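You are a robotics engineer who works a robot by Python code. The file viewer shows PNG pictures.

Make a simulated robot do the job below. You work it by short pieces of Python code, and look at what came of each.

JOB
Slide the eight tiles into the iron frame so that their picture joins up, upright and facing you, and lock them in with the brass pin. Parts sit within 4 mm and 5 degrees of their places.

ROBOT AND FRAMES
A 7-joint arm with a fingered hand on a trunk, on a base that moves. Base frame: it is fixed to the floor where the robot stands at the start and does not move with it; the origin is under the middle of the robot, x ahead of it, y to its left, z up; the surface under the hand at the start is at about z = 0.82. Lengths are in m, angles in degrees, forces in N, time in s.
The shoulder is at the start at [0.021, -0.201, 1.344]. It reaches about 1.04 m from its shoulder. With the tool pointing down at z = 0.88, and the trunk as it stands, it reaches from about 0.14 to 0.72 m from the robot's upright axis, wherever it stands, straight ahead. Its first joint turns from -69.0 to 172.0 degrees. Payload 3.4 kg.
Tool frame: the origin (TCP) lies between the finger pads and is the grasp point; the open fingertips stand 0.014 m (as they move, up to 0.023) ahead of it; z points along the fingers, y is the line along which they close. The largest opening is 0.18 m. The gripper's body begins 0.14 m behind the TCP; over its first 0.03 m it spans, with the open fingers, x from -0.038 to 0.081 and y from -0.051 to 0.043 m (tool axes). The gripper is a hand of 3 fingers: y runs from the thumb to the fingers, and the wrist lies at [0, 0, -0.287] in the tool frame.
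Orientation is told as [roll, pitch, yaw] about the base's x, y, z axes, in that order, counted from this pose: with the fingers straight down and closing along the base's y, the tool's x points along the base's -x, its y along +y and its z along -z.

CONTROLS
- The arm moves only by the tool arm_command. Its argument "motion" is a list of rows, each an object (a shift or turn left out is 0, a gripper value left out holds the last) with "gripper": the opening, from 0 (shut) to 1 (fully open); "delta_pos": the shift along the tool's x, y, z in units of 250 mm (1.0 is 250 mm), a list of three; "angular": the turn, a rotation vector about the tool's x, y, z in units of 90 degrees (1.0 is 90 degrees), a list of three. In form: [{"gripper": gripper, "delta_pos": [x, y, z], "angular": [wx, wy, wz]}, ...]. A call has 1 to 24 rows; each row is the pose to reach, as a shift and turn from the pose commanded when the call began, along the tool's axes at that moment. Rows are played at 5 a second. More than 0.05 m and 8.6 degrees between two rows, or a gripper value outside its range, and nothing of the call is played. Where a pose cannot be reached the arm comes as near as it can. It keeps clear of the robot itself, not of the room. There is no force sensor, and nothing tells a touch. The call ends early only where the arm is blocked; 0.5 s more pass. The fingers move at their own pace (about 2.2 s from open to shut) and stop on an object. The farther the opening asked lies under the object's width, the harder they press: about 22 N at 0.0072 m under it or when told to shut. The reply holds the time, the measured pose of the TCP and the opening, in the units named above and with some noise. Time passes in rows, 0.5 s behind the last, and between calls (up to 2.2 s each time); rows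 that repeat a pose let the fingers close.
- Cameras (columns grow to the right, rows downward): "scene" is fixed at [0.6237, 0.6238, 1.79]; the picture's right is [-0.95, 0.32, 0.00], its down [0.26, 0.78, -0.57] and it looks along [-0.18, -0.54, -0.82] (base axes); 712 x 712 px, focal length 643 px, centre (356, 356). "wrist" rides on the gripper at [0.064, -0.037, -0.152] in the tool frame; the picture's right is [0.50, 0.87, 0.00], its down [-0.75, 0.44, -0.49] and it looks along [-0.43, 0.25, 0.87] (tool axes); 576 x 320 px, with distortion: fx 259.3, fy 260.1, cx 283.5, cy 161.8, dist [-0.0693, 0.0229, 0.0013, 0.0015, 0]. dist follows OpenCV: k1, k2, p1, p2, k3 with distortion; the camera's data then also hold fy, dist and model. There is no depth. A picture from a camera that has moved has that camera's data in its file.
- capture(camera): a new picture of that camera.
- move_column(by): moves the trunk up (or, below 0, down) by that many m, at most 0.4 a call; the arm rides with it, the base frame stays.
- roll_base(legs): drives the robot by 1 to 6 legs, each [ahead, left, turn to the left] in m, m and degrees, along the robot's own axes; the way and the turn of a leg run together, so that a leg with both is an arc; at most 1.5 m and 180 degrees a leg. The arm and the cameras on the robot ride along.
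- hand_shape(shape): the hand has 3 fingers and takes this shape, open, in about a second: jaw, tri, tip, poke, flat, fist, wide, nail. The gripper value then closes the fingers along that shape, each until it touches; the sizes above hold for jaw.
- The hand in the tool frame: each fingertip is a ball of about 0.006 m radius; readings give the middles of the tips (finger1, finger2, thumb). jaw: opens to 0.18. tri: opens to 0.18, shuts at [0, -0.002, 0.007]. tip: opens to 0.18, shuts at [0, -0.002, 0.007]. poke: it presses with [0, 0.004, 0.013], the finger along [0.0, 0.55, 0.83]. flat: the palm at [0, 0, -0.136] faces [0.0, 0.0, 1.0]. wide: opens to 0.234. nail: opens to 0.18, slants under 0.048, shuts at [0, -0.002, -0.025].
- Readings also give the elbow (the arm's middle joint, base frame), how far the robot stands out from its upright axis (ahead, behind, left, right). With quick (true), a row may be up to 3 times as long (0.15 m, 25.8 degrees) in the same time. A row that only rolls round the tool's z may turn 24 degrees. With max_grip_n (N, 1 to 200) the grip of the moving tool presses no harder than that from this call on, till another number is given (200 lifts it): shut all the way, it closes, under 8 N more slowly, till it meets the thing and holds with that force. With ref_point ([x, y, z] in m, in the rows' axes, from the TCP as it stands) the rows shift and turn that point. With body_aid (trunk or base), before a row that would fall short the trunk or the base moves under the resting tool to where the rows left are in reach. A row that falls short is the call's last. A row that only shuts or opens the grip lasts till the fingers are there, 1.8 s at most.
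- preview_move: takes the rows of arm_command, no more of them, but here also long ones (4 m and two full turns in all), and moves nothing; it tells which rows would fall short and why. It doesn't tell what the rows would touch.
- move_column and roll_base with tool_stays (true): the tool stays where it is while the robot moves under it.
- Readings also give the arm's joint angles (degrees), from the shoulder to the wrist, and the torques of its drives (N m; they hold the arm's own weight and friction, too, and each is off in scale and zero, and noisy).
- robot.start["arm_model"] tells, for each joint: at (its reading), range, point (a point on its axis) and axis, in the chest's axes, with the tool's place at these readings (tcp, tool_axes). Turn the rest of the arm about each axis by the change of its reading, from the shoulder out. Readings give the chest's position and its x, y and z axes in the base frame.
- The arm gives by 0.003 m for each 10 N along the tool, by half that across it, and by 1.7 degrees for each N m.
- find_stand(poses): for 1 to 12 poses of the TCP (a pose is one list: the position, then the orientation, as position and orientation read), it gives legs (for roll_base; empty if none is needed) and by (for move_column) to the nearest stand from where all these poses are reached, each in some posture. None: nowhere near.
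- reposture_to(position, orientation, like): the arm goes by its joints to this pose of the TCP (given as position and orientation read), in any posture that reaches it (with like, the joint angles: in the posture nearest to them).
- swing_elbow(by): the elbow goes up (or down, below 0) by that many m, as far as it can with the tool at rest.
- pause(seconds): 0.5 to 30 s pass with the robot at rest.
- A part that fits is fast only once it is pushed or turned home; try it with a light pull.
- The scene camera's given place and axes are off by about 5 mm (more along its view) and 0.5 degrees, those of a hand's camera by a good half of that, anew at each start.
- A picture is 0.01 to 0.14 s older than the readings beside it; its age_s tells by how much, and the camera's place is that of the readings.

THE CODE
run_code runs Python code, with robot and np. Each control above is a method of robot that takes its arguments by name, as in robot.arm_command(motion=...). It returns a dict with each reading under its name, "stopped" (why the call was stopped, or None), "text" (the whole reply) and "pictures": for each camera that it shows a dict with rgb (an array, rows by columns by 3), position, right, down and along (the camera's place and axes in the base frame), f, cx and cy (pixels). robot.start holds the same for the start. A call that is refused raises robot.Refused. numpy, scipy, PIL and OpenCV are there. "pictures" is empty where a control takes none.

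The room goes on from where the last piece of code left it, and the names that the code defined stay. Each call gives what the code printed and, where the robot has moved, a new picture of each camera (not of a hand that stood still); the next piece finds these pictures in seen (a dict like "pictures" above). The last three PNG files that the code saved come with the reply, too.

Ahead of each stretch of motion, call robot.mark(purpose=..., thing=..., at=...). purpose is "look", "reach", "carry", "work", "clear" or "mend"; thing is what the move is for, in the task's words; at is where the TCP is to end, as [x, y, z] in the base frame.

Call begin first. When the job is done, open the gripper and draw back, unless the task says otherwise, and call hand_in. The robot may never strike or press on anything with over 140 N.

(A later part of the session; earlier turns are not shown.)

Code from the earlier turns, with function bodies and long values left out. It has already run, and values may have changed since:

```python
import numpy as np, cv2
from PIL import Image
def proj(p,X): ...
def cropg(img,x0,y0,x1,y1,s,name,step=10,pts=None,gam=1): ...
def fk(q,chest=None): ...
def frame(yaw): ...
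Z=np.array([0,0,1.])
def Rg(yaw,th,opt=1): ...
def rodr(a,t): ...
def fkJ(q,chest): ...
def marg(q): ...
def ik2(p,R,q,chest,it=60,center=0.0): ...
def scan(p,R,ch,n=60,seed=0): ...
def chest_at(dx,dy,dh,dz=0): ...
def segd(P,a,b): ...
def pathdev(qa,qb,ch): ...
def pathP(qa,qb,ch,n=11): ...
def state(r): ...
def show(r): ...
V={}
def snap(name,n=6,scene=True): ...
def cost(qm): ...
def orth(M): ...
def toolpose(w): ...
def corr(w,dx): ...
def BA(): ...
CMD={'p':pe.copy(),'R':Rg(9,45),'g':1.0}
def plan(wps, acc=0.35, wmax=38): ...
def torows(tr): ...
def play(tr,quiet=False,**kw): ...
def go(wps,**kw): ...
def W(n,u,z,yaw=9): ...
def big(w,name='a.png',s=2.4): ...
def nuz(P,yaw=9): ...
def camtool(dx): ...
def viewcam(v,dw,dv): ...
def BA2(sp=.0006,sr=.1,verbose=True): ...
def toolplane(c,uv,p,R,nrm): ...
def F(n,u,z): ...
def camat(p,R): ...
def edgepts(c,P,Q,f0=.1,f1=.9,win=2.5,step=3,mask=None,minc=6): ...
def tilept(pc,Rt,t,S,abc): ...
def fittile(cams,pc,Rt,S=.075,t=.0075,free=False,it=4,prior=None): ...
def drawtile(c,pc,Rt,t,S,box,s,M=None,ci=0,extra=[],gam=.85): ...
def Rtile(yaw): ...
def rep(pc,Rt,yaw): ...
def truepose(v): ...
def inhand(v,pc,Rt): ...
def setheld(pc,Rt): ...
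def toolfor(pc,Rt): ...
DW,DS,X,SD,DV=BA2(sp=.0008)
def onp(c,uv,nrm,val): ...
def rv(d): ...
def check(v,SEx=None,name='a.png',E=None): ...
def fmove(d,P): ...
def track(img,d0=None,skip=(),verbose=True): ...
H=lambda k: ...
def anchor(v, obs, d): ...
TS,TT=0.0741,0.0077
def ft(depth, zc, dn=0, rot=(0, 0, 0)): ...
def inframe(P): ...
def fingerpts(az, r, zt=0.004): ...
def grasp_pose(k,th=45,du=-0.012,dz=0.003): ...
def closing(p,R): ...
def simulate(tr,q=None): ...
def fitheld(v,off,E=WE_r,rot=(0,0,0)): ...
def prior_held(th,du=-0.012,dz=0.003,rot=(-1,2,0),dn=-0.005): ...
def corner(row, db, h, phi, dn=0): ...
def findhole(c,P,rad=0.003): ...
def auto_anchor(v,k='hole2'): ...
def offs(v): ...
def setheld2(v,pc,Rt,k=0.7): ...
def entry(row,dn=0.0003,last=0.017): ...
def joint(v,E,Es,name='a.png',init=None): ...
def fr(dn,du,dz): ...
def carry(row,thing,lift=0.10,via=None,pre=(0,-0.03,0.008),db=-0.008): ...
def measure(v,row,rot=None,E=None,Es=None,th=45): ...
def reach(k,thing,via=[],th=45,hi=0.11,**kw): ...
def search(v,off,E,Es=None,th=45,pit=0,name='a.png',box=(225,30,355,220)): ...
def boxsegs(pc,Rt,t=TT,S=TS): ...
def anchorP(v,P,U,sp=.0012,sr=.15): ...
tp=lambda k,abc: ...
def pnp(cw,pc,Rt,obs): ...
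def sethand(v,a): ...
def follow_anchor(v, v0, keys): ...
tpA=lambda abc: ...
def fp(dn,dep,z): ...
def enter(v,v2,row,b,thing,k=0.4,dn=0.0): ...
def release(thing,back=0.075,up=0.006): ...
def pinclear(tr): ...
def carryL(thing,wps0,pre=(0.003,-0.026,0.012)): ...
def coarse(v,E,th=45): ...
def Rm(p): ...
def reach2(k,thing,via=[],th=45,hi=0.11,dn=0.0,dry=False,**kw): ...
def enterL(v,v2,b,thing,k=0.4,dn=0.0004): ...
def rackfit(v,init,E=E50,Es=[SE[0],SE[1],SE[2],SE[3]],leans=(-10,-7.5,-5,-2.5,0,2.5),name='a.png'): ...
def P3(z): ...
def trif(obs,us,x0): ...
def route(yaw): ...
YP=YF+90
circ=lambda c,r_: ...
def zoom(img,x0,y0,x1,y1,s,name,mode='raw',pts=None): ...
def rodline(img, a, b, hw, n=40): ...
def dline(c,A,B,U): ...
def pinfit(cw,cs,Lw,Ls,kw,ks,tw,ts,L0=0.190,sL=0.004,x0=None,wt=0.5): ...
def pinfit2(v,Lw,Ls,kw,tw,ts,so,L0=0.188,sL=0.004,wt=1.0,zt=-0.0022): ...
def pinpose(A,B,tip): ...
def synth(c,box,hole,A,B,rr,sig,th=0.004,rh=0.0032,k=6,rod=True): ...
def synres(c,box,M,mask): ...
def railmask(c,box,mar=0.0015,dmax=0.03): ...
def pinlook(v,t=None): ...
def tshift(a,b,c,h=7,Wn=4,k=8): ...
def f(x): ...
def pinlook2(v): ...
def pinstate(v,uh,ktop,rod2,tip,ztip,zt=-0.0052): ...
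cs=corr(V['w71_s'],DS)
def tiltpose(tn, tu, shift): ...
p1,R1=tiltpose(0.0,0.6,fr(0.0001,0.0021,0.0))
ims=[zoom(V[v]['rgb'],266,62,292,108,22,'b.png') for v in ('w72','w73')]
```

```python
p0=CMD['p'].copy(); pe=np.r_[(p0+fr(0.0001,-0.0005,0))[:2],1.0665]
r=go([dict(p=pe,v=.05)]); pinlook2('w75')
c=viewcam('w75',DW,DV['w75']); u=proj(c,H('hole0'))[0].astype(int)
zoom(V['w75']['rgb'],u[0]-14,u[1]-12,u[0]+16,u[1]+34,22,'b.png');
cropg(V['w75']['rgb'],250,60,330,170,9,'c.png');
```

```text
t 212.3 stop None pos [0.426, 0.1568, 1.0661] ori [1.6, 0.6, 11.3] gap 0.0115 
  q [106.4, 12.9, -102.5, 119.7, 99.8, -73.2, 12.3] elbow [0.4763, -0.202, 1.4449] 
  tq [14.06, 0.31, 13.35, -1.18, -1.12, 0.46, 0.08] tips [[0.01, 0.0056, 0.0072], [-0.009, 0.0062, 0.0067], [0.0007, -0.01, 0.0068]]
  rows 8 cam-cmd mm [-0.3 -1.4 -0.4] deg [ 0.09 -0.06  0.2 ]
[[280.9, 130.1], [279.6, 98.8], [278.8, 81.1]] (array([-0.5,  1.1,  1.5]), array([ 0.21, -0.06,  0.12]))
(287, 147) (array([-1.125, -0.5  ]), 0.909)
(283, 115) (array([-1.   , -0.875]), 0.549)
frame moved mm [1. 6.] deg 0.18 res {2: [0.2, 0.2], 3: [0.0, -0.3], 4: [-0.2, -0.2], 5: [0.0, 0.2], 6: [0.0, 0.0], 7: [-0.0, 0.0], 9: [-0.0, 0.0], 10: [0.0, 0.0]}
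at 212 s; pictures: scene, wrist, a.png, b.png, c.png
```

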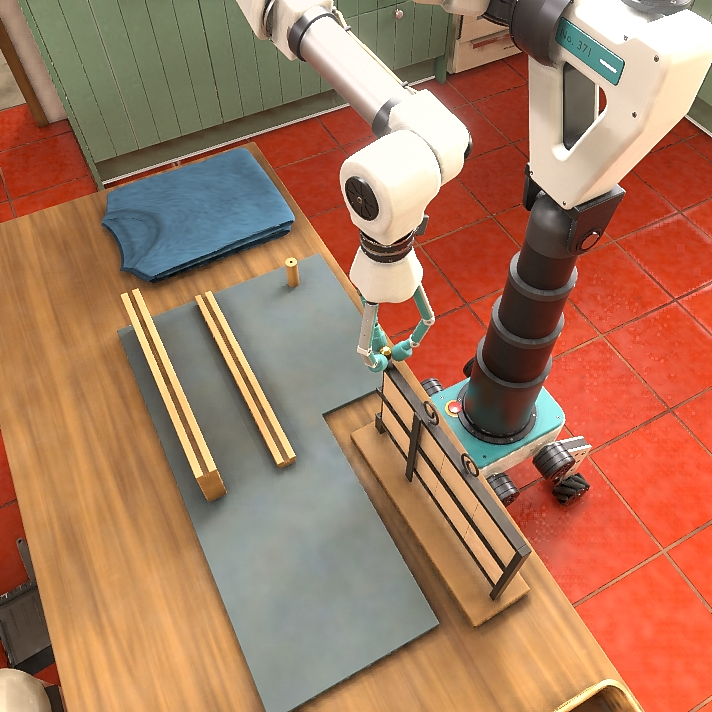

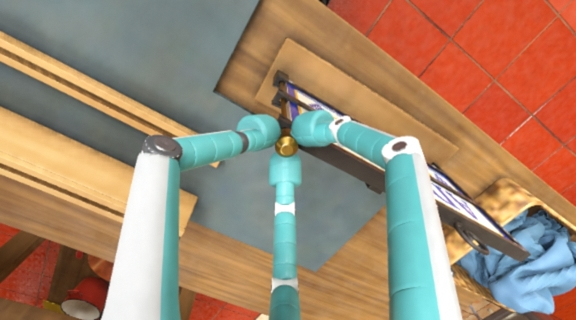

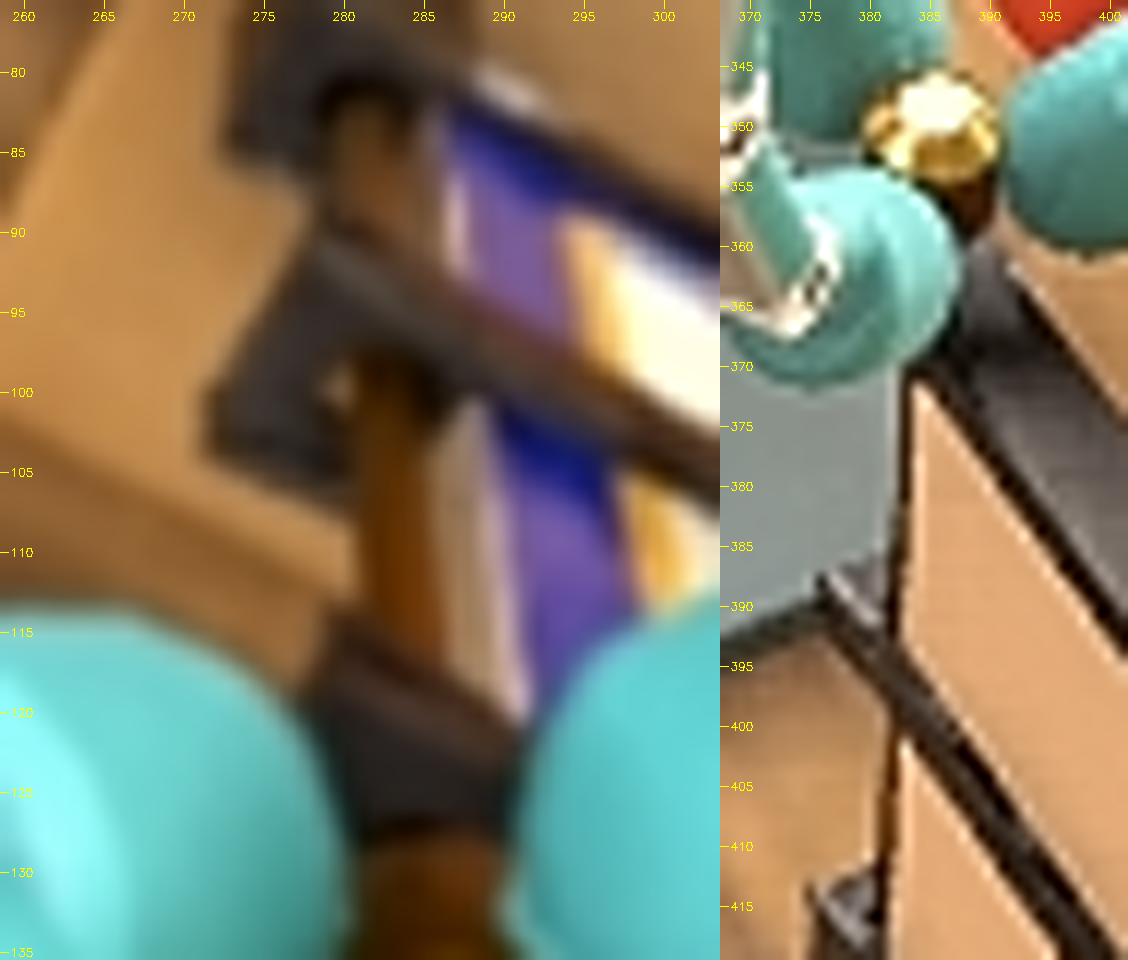

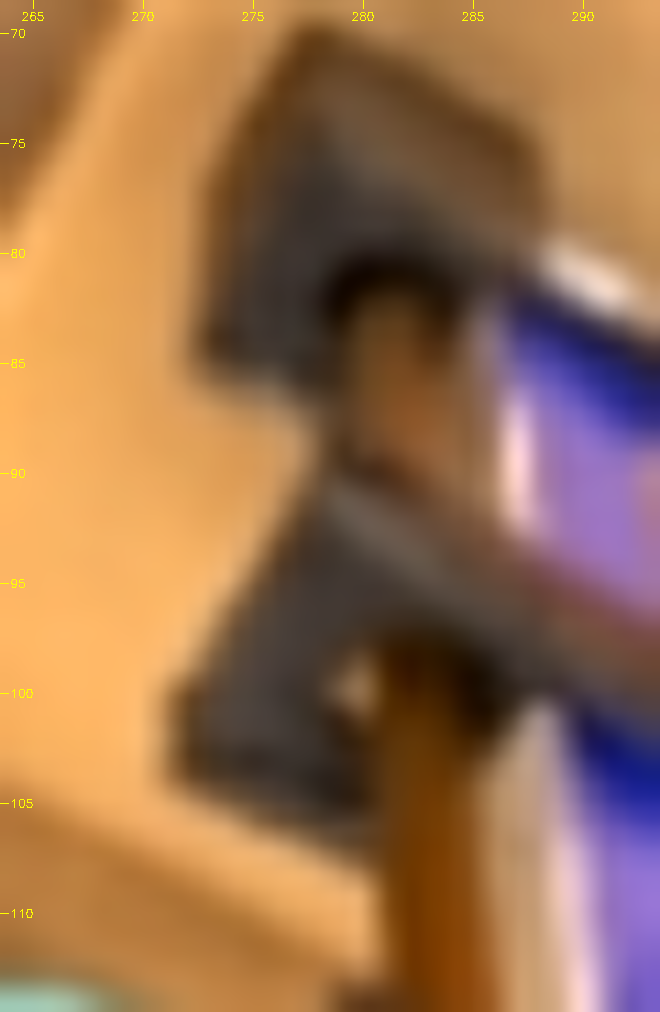

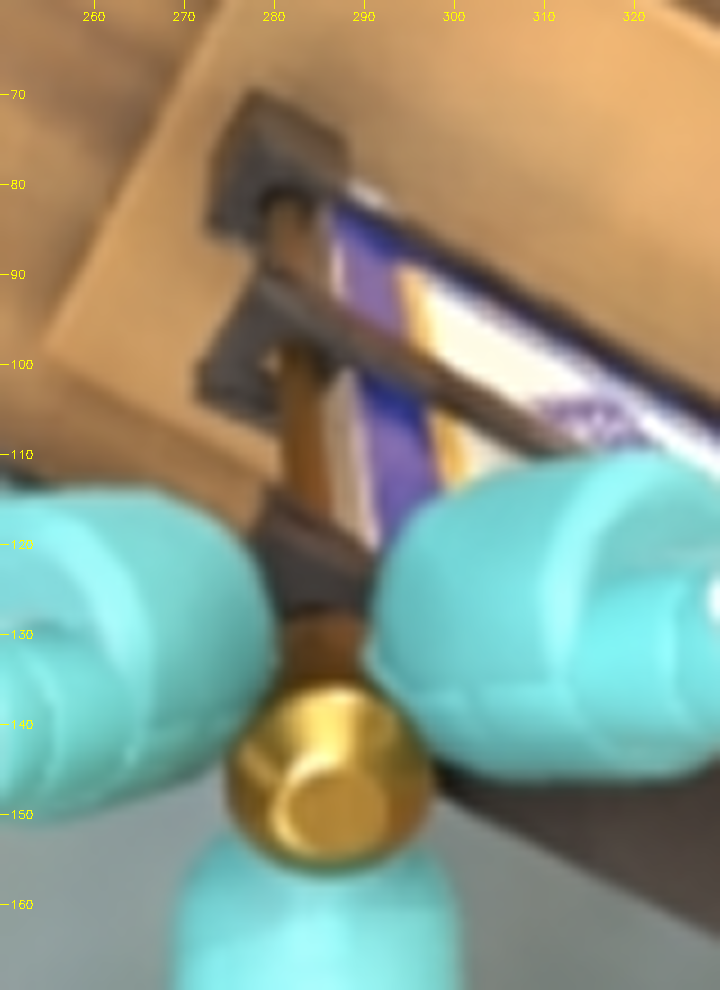

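```python
pe=np.r_[CMD['p'][:2],1.0565]
r=go([dict(p=pe,v=.012)]); pinlook2('w76')
c=viewcam('w76',DW,DV['w76']); u=proj(c,H('hole0'))[0].astype(int)
zoom(V['w76']['rgb'],u[0]-14,u[1]-12,u[0]+16,u[1]+34,22,'b.png');
cropg(V['w76']['rgb'],250,60,330,170,9,'c.png');
print(tshift(V['w75_s']['rgb'],V['w76_s']['rgb'],(385.5,350),h=4,Wn=8),proj(cs,pe+Z*0.015)-proj(cs,pe+Z*0.005))
```

```text
t 213.5 stop None pos [0.4271, 0.1584, 1.0591] ori [1.7, 0.4, 11.4] gap 0.0119 
  q [105.7, 12.8, -103.2, 119.7, 98.7, -72.8, 12.5] elbow [0.4765, -0.1999, 1.4383] 
  tq [12.98, 1.07, 10.11, -1.17, -1.02, 0.09, 0.01] tips [[0.0101, 0.0052, 0.0058], [-0.0097, 0.0049, 0.0059], [0.0007, -0.01, 0.0068]]
  rows 5 cam-cmd mm [0.8 0.2 2.6] deg [ 0.23 -0.23  0.3 ]
[[284.3, 132.8], [282.1, 99.8], [280.9, 81.3]] (array([ 1.6, -0.4,  3.7]), array([ 0.18, -0.19,  0.23]))
(287, 147) (array([-1.25,  0.  ]), 0.908)
(283, 115) (array([-0.625, -0.5  ]), 0.616)
frame moved mm [1.2 6. ] deg 0.2 res {2: [0.2, 0.3], 3: [0.0, -0.3], 4: [-0.2, -0.2], 5: [0.0, 0.2], 6: [0.0, 0.0], 7: [0.0, 0.0], 9: [0.0, 0.0], 10: [0.0, 0.0]}
(array([-0.375,  3.375]), 0.939) [[ 0.2498076  -4.16981134]]
at 213 s; pictures: scene, wrist, a.png, b.png, c.png
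```

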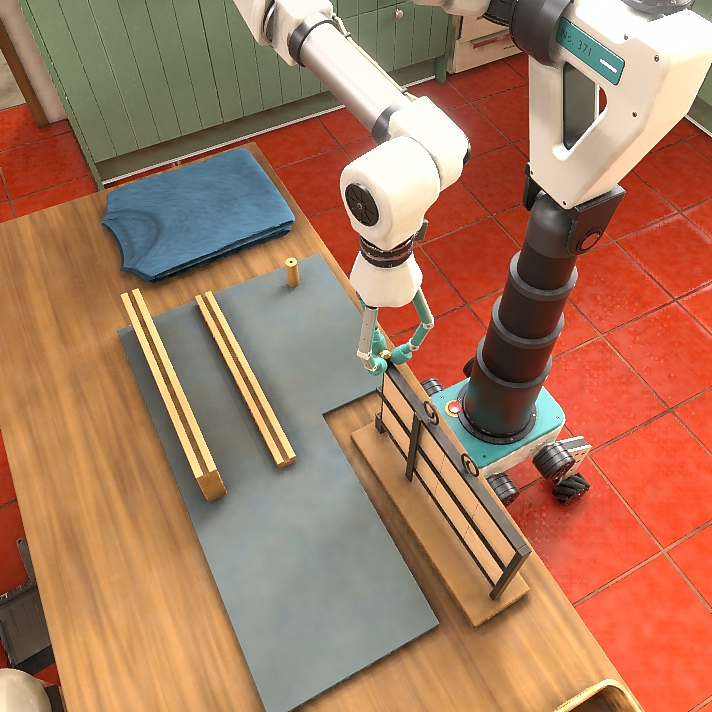

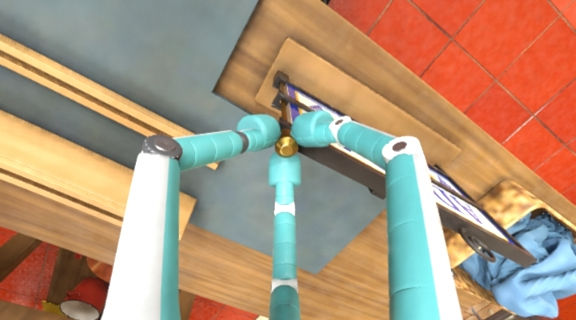

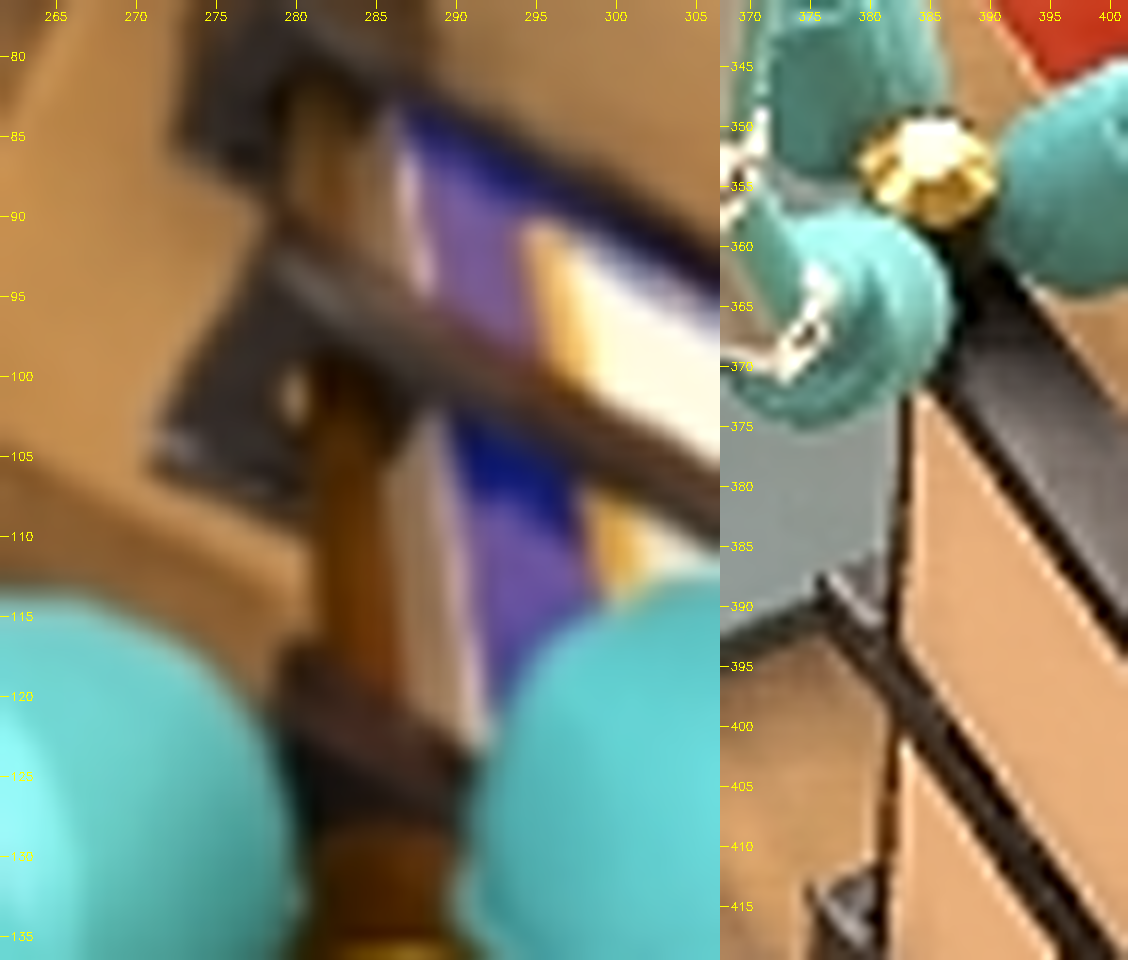

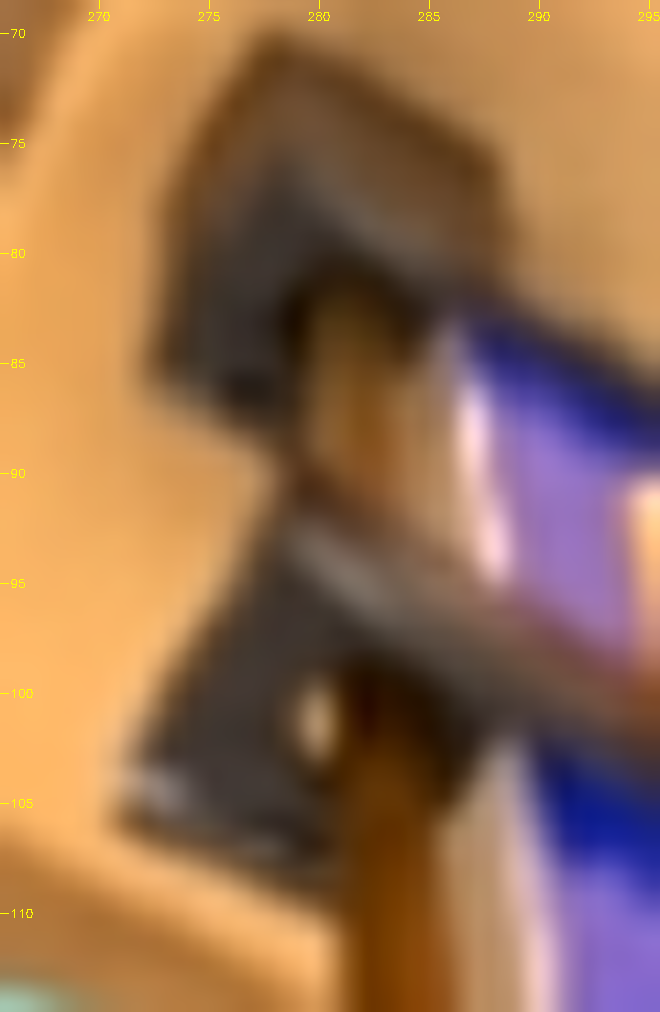

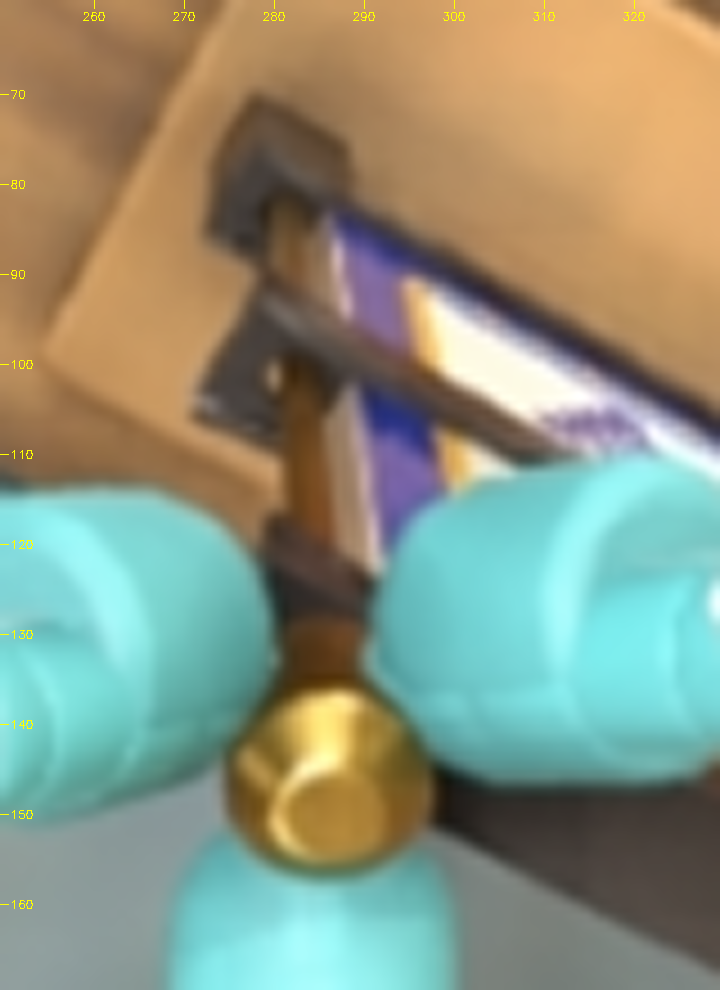

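```python
def ktop(v,c):
    im=V[v+'_s']['rgb'].astype(float); x,y=int(round(c[0])),int(round(c[1])); w=np.clip(im[y-5:y+6,x-5:x+6,2]-170,0,None)*(im[y-5:y+6,x-5:x+6,0]>230)
    yy,xx=np.mgrid[y-5:y+6,x-5:x+6]; m=(np.abs(xx-c[0])<4)&(np.abs(yy-c[1])<3.5); w=w*m; return np.array([(w*xx).sum(),(w*yy).sum()])/w.sum()
cs=corr(V['w76_s'],DS)
for v,c,(dn,du) in [('w71',(387.2,311.7),(-0.0005,0.0076)),('w75',(385.5,348.3),(0.0,0.0085)),('w76',(385.1,351.9),(0.0003,0.0087))]:
    u=ktop(v,c); zz=np.linspace(1.05,1.17,1201); P=proj(cs,np.array([fp(dn,du,z) for z in zz])); j=np.abs(P[:,1]+0.35-u[1]).argmin(); print(v,u.round(2),zz[j].round(4),P[j].round(1))
# knob height from the side views taken while it stood in the holder
for v,ub,ut in [('w25',(34.3,193.0),(21.3,214.6)),('w26',(19.6,221.0),(5.0,245.0))]:
    c=viewcam(v,DW,DV[v]); zz=np.linspace(0.99,1.04,501); P=proj(c,np.array([[0.4782,-0.2019,z] for z in zz])); print(v,zz[np.linalg.norm(P-ub,axis=1).argmin()],zz[np.linalg.norm(P-ut,axis=1).argmin()])
```

```text
w71 [387.22 311.5 ] 1.1513 [387.9 311.2]
w75 [385.57 348.38] 1.0718 [385.8 348. ]
w76 [385.17 351.62] 1.0645 [385.5 351.3]
w25 1.0041 1.0238
w26 1.0041 1.0243
at 213 s; pictures: none, as the robot has not moved
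```

```python
p1=CMD['p']+Z*0.003; R=CMD['R'].copy()
robot.mark(purpose='clear',thing='brass pin',at=(p1+Z*0.06).tolist())
r=play([(p1,R,0.2),(p1,R,0.22),(p1,R,0.22)]); pinlook2('w77')
u=ktop('w77',(385.1,352.2)); zz=np.linspace(1.05,1.17,1201); P=proj(cs,np.array([fp(0.0003,0.0083,z) for z in zz])); j=np.abs(P[:,1]+0.35-u[1]).argmin(); print(u.round(2),zz[j].round(4),P[j].round(1))
cropg(V['w77']['rgb'],250,60,330,170,9,'c.png');
zoom(V['w77_s']['rgb'],370,340,400,372,26,'b.png');
```

```text
t 214.9 stop None pos [0.4268, 0.1599, 1.0592] ori [1.6, 0.6, 11.3] gap 0.0401 
  q [105.7, 12.8, -103.0, 119.6, 98.9, -72.9, 12.5] elbow [0.4765, -0.1999, 1.4383] 
  tq [14.35, 0.06, 12.95, -1.37, -0.98, 0.12, 0.1] tips [[0.0225, 0.0129, 0.0075], [-0.022, 0.0132, 0.0067], [0.0001, -0.0268, 0.0074]]
  rows 3 cam-cmd mm [ 0.5  1.7 -0.3] deg [ 0.09 -0.06  0.2 ]
[[283.2, 132.8], [281.2, 99.9], [280.1, 81.5]] (array([1.4, 0.3, 0.7]), array([ 0.18, -0.04,  0.21]))
(287, 147) (array([-1.5  , -1.625]), 0.822)
(283, 115) (array([-0.75, -4.  ]), 0.44)
frame moved mm [1. 6.] deg 0.17 res {2: [0.2, 0.2], 3: [-0.0, -0.3], 4: [-0.2, -0.1], 5: [-0.0, 0.2], 6: [-0.0, -0.1], 7: [0.0, 0.0], 9: [0.0, 0.0], 10: [0.0, 0.0]}
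[385.24 351.56] 1.0641 [385.3 351.2]
at 215 s; pictures: scene, wrist, a.png, c.png, b.png
```

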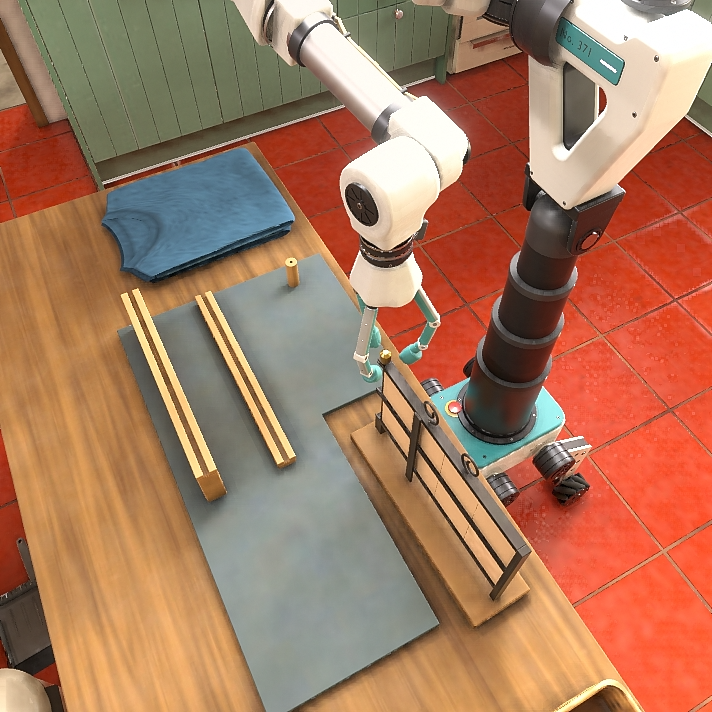

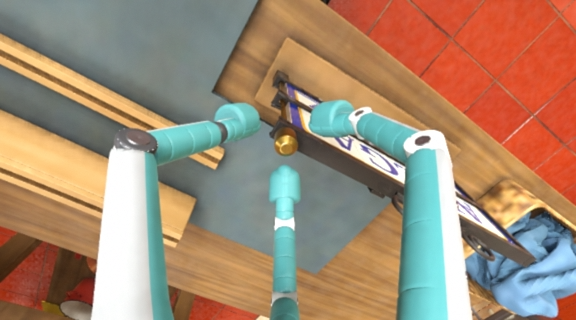

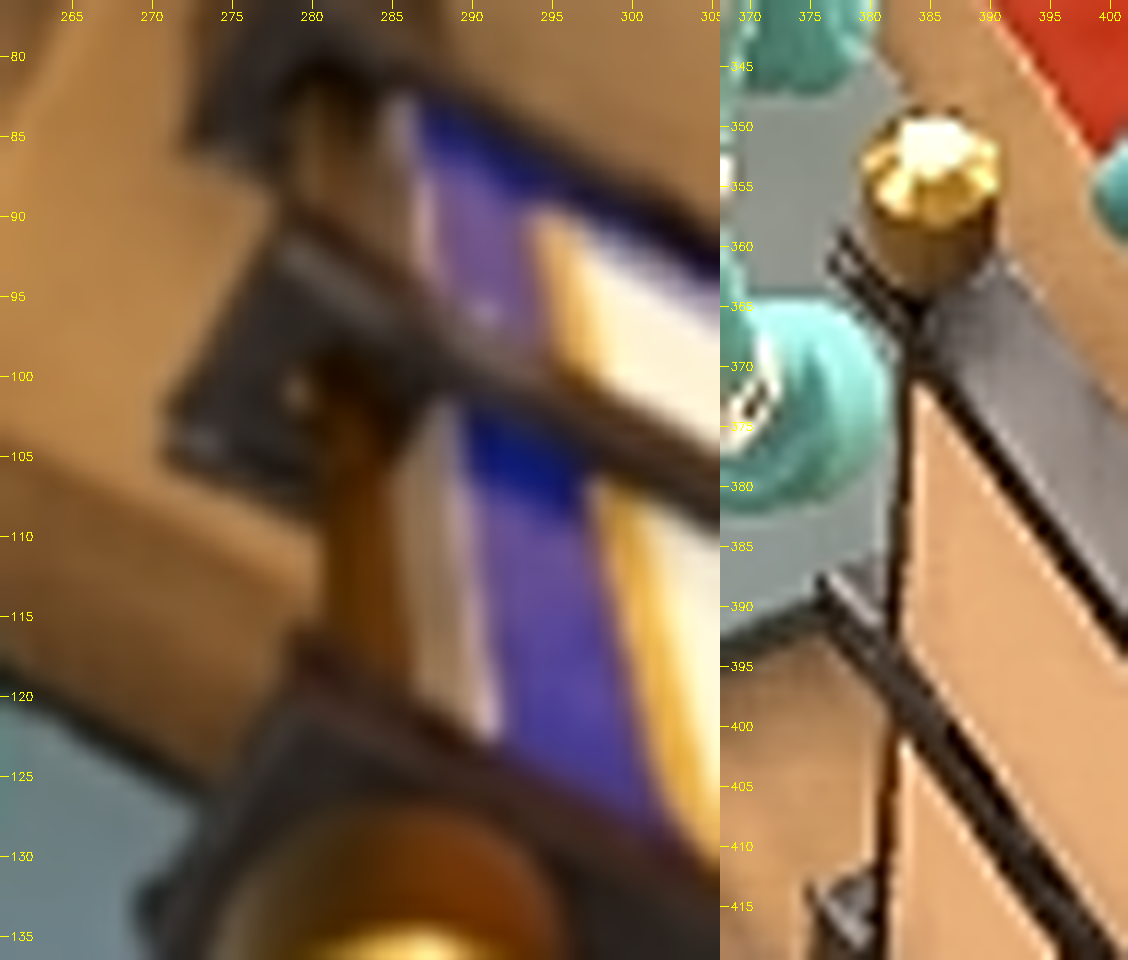

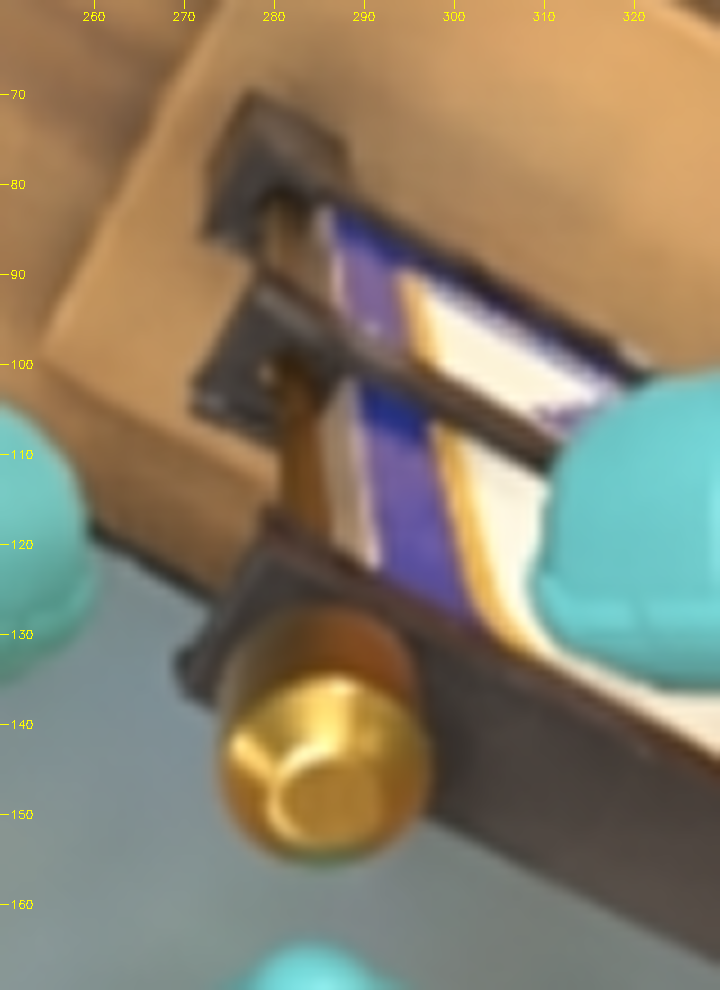

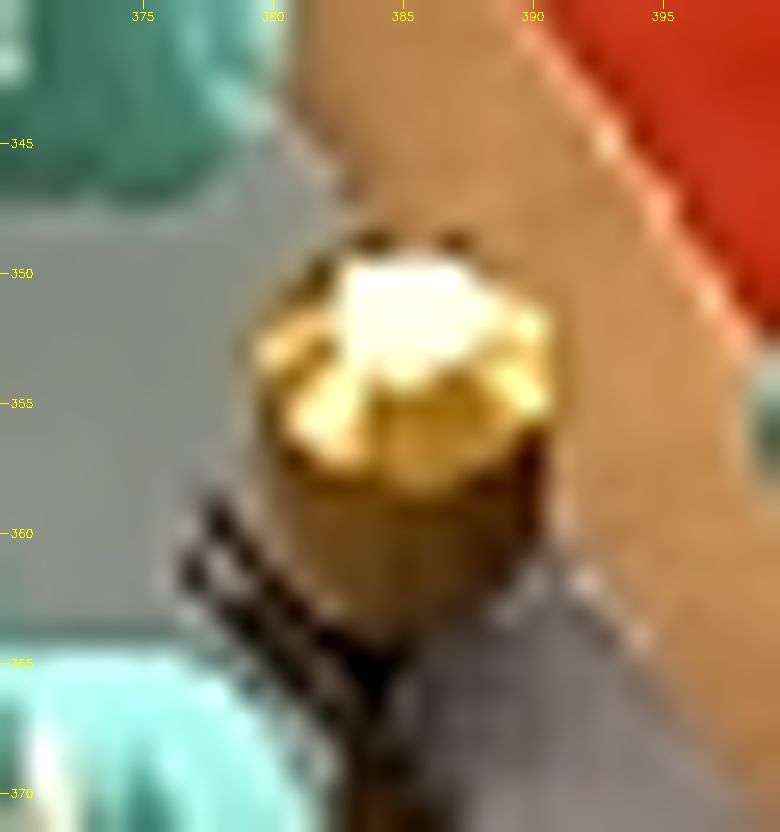

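```python
p0=CMD['p'].copy(); pe=fp(-0.11,0.03,1.14)
robot.mark(purpose='clear',thing='brass pin',at=pe.tolist())
r=go([dict(p=p0+Z*0.06,v=.12,r=.03),dict(p=pe,R=Rg(YP,0),v=.18)]); snap('w78',n=10); DV['w78']=np.zeros(6)
track(V['w78_s']['rgb'],skip=(0,1,8))
c=viewcam('w78',DW,DV['w78'])
# straighten the front of the frame
dep=np.linspace(0.335,-0.02,1065); zz=np.linspace(1.075,0.865,630); DD,ZZ=np.meshgrid(dep,zz)
o=fp(-TT/2,0,0); P=o+np.outer(DD.ravel(),fr(0,1,0))+np.outer(ZZ.ravel(),Z); U=proj(c,P).astype(np.float32)
Image.fromarray(cv2.remap(V['w78']['rgb'],U[:,0].reshape(DD.shape),U[:,1].reshape(DD.shape),cv2.INTER_CUBIC)).save('a.png')
cropg(V['w78_s']['rgb'],340,320,550,630,4,'b.png');
```

```text
t 216.9 stop None pos [0.3148, 0.156, 1.1402] ori [0.2, -0.1, 11.2] gap 0.0402 
  q [115.4, 8.4, -92.2, 130.1, 110.2, -75.5, 27.4] elbow [0.4511, -0.1761, 1.5058] 
  tq [11.48, 2.23, 12.38, -2.13, -0.85, 0.1, 0.07] tips [[0.0225, 0.0129, 0.0075], [-0.022, 0.0132, 0.0067], [0.0001, -0.0268, 0.0074]]
  rows 8 cam-cmd mm [ 1.  -1.4  0.2] deg [ 0.22 -0.06  0.1 ]
frame moved mm [1.1 5.9] deg 0.19 res {2: [0.1, 0.2], 3: [0.0, -0.2], 4: [-0.2, -0.0], 5: [0.0, 0.1], 6: [0.0, -0.0], 7: [-0.0, -0.0], 9: [-0.0, -0.0], 10: [-0.0, -0.0]}
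at 217 s; pictures: scene, wrist, a.png, b.png
```

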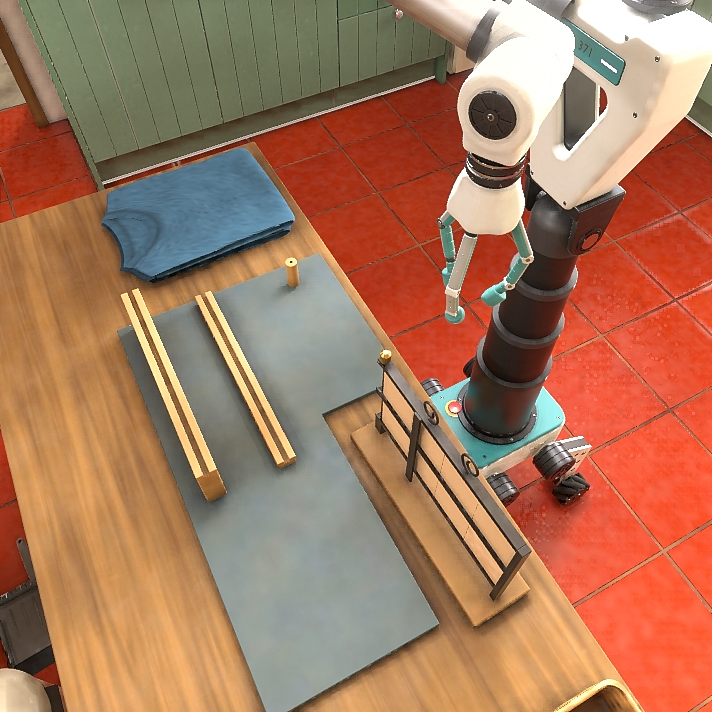

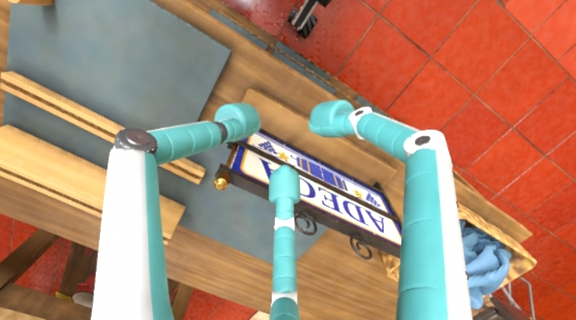

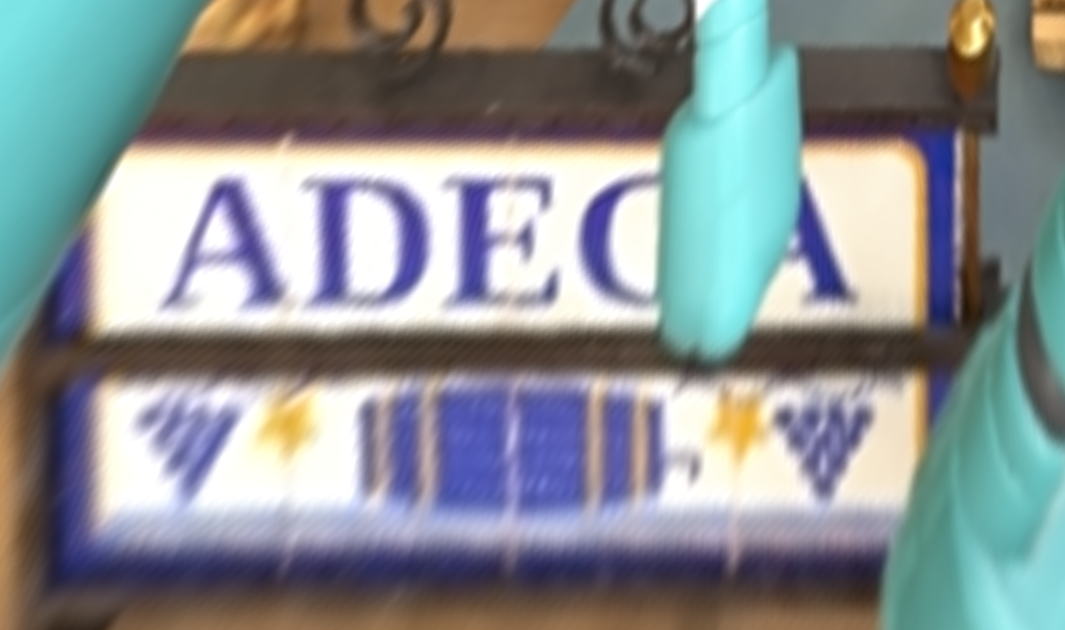

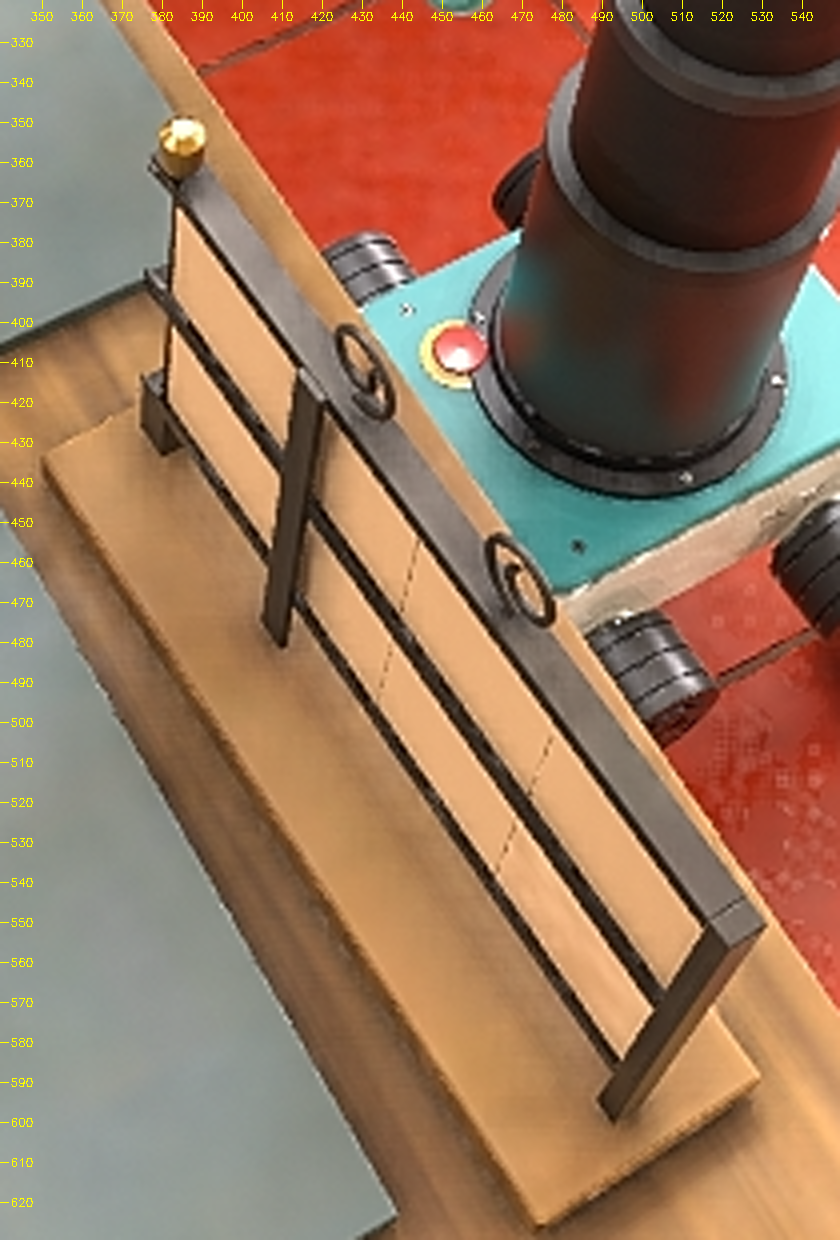

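Request:
hand_in()

```text
Handed in.
```

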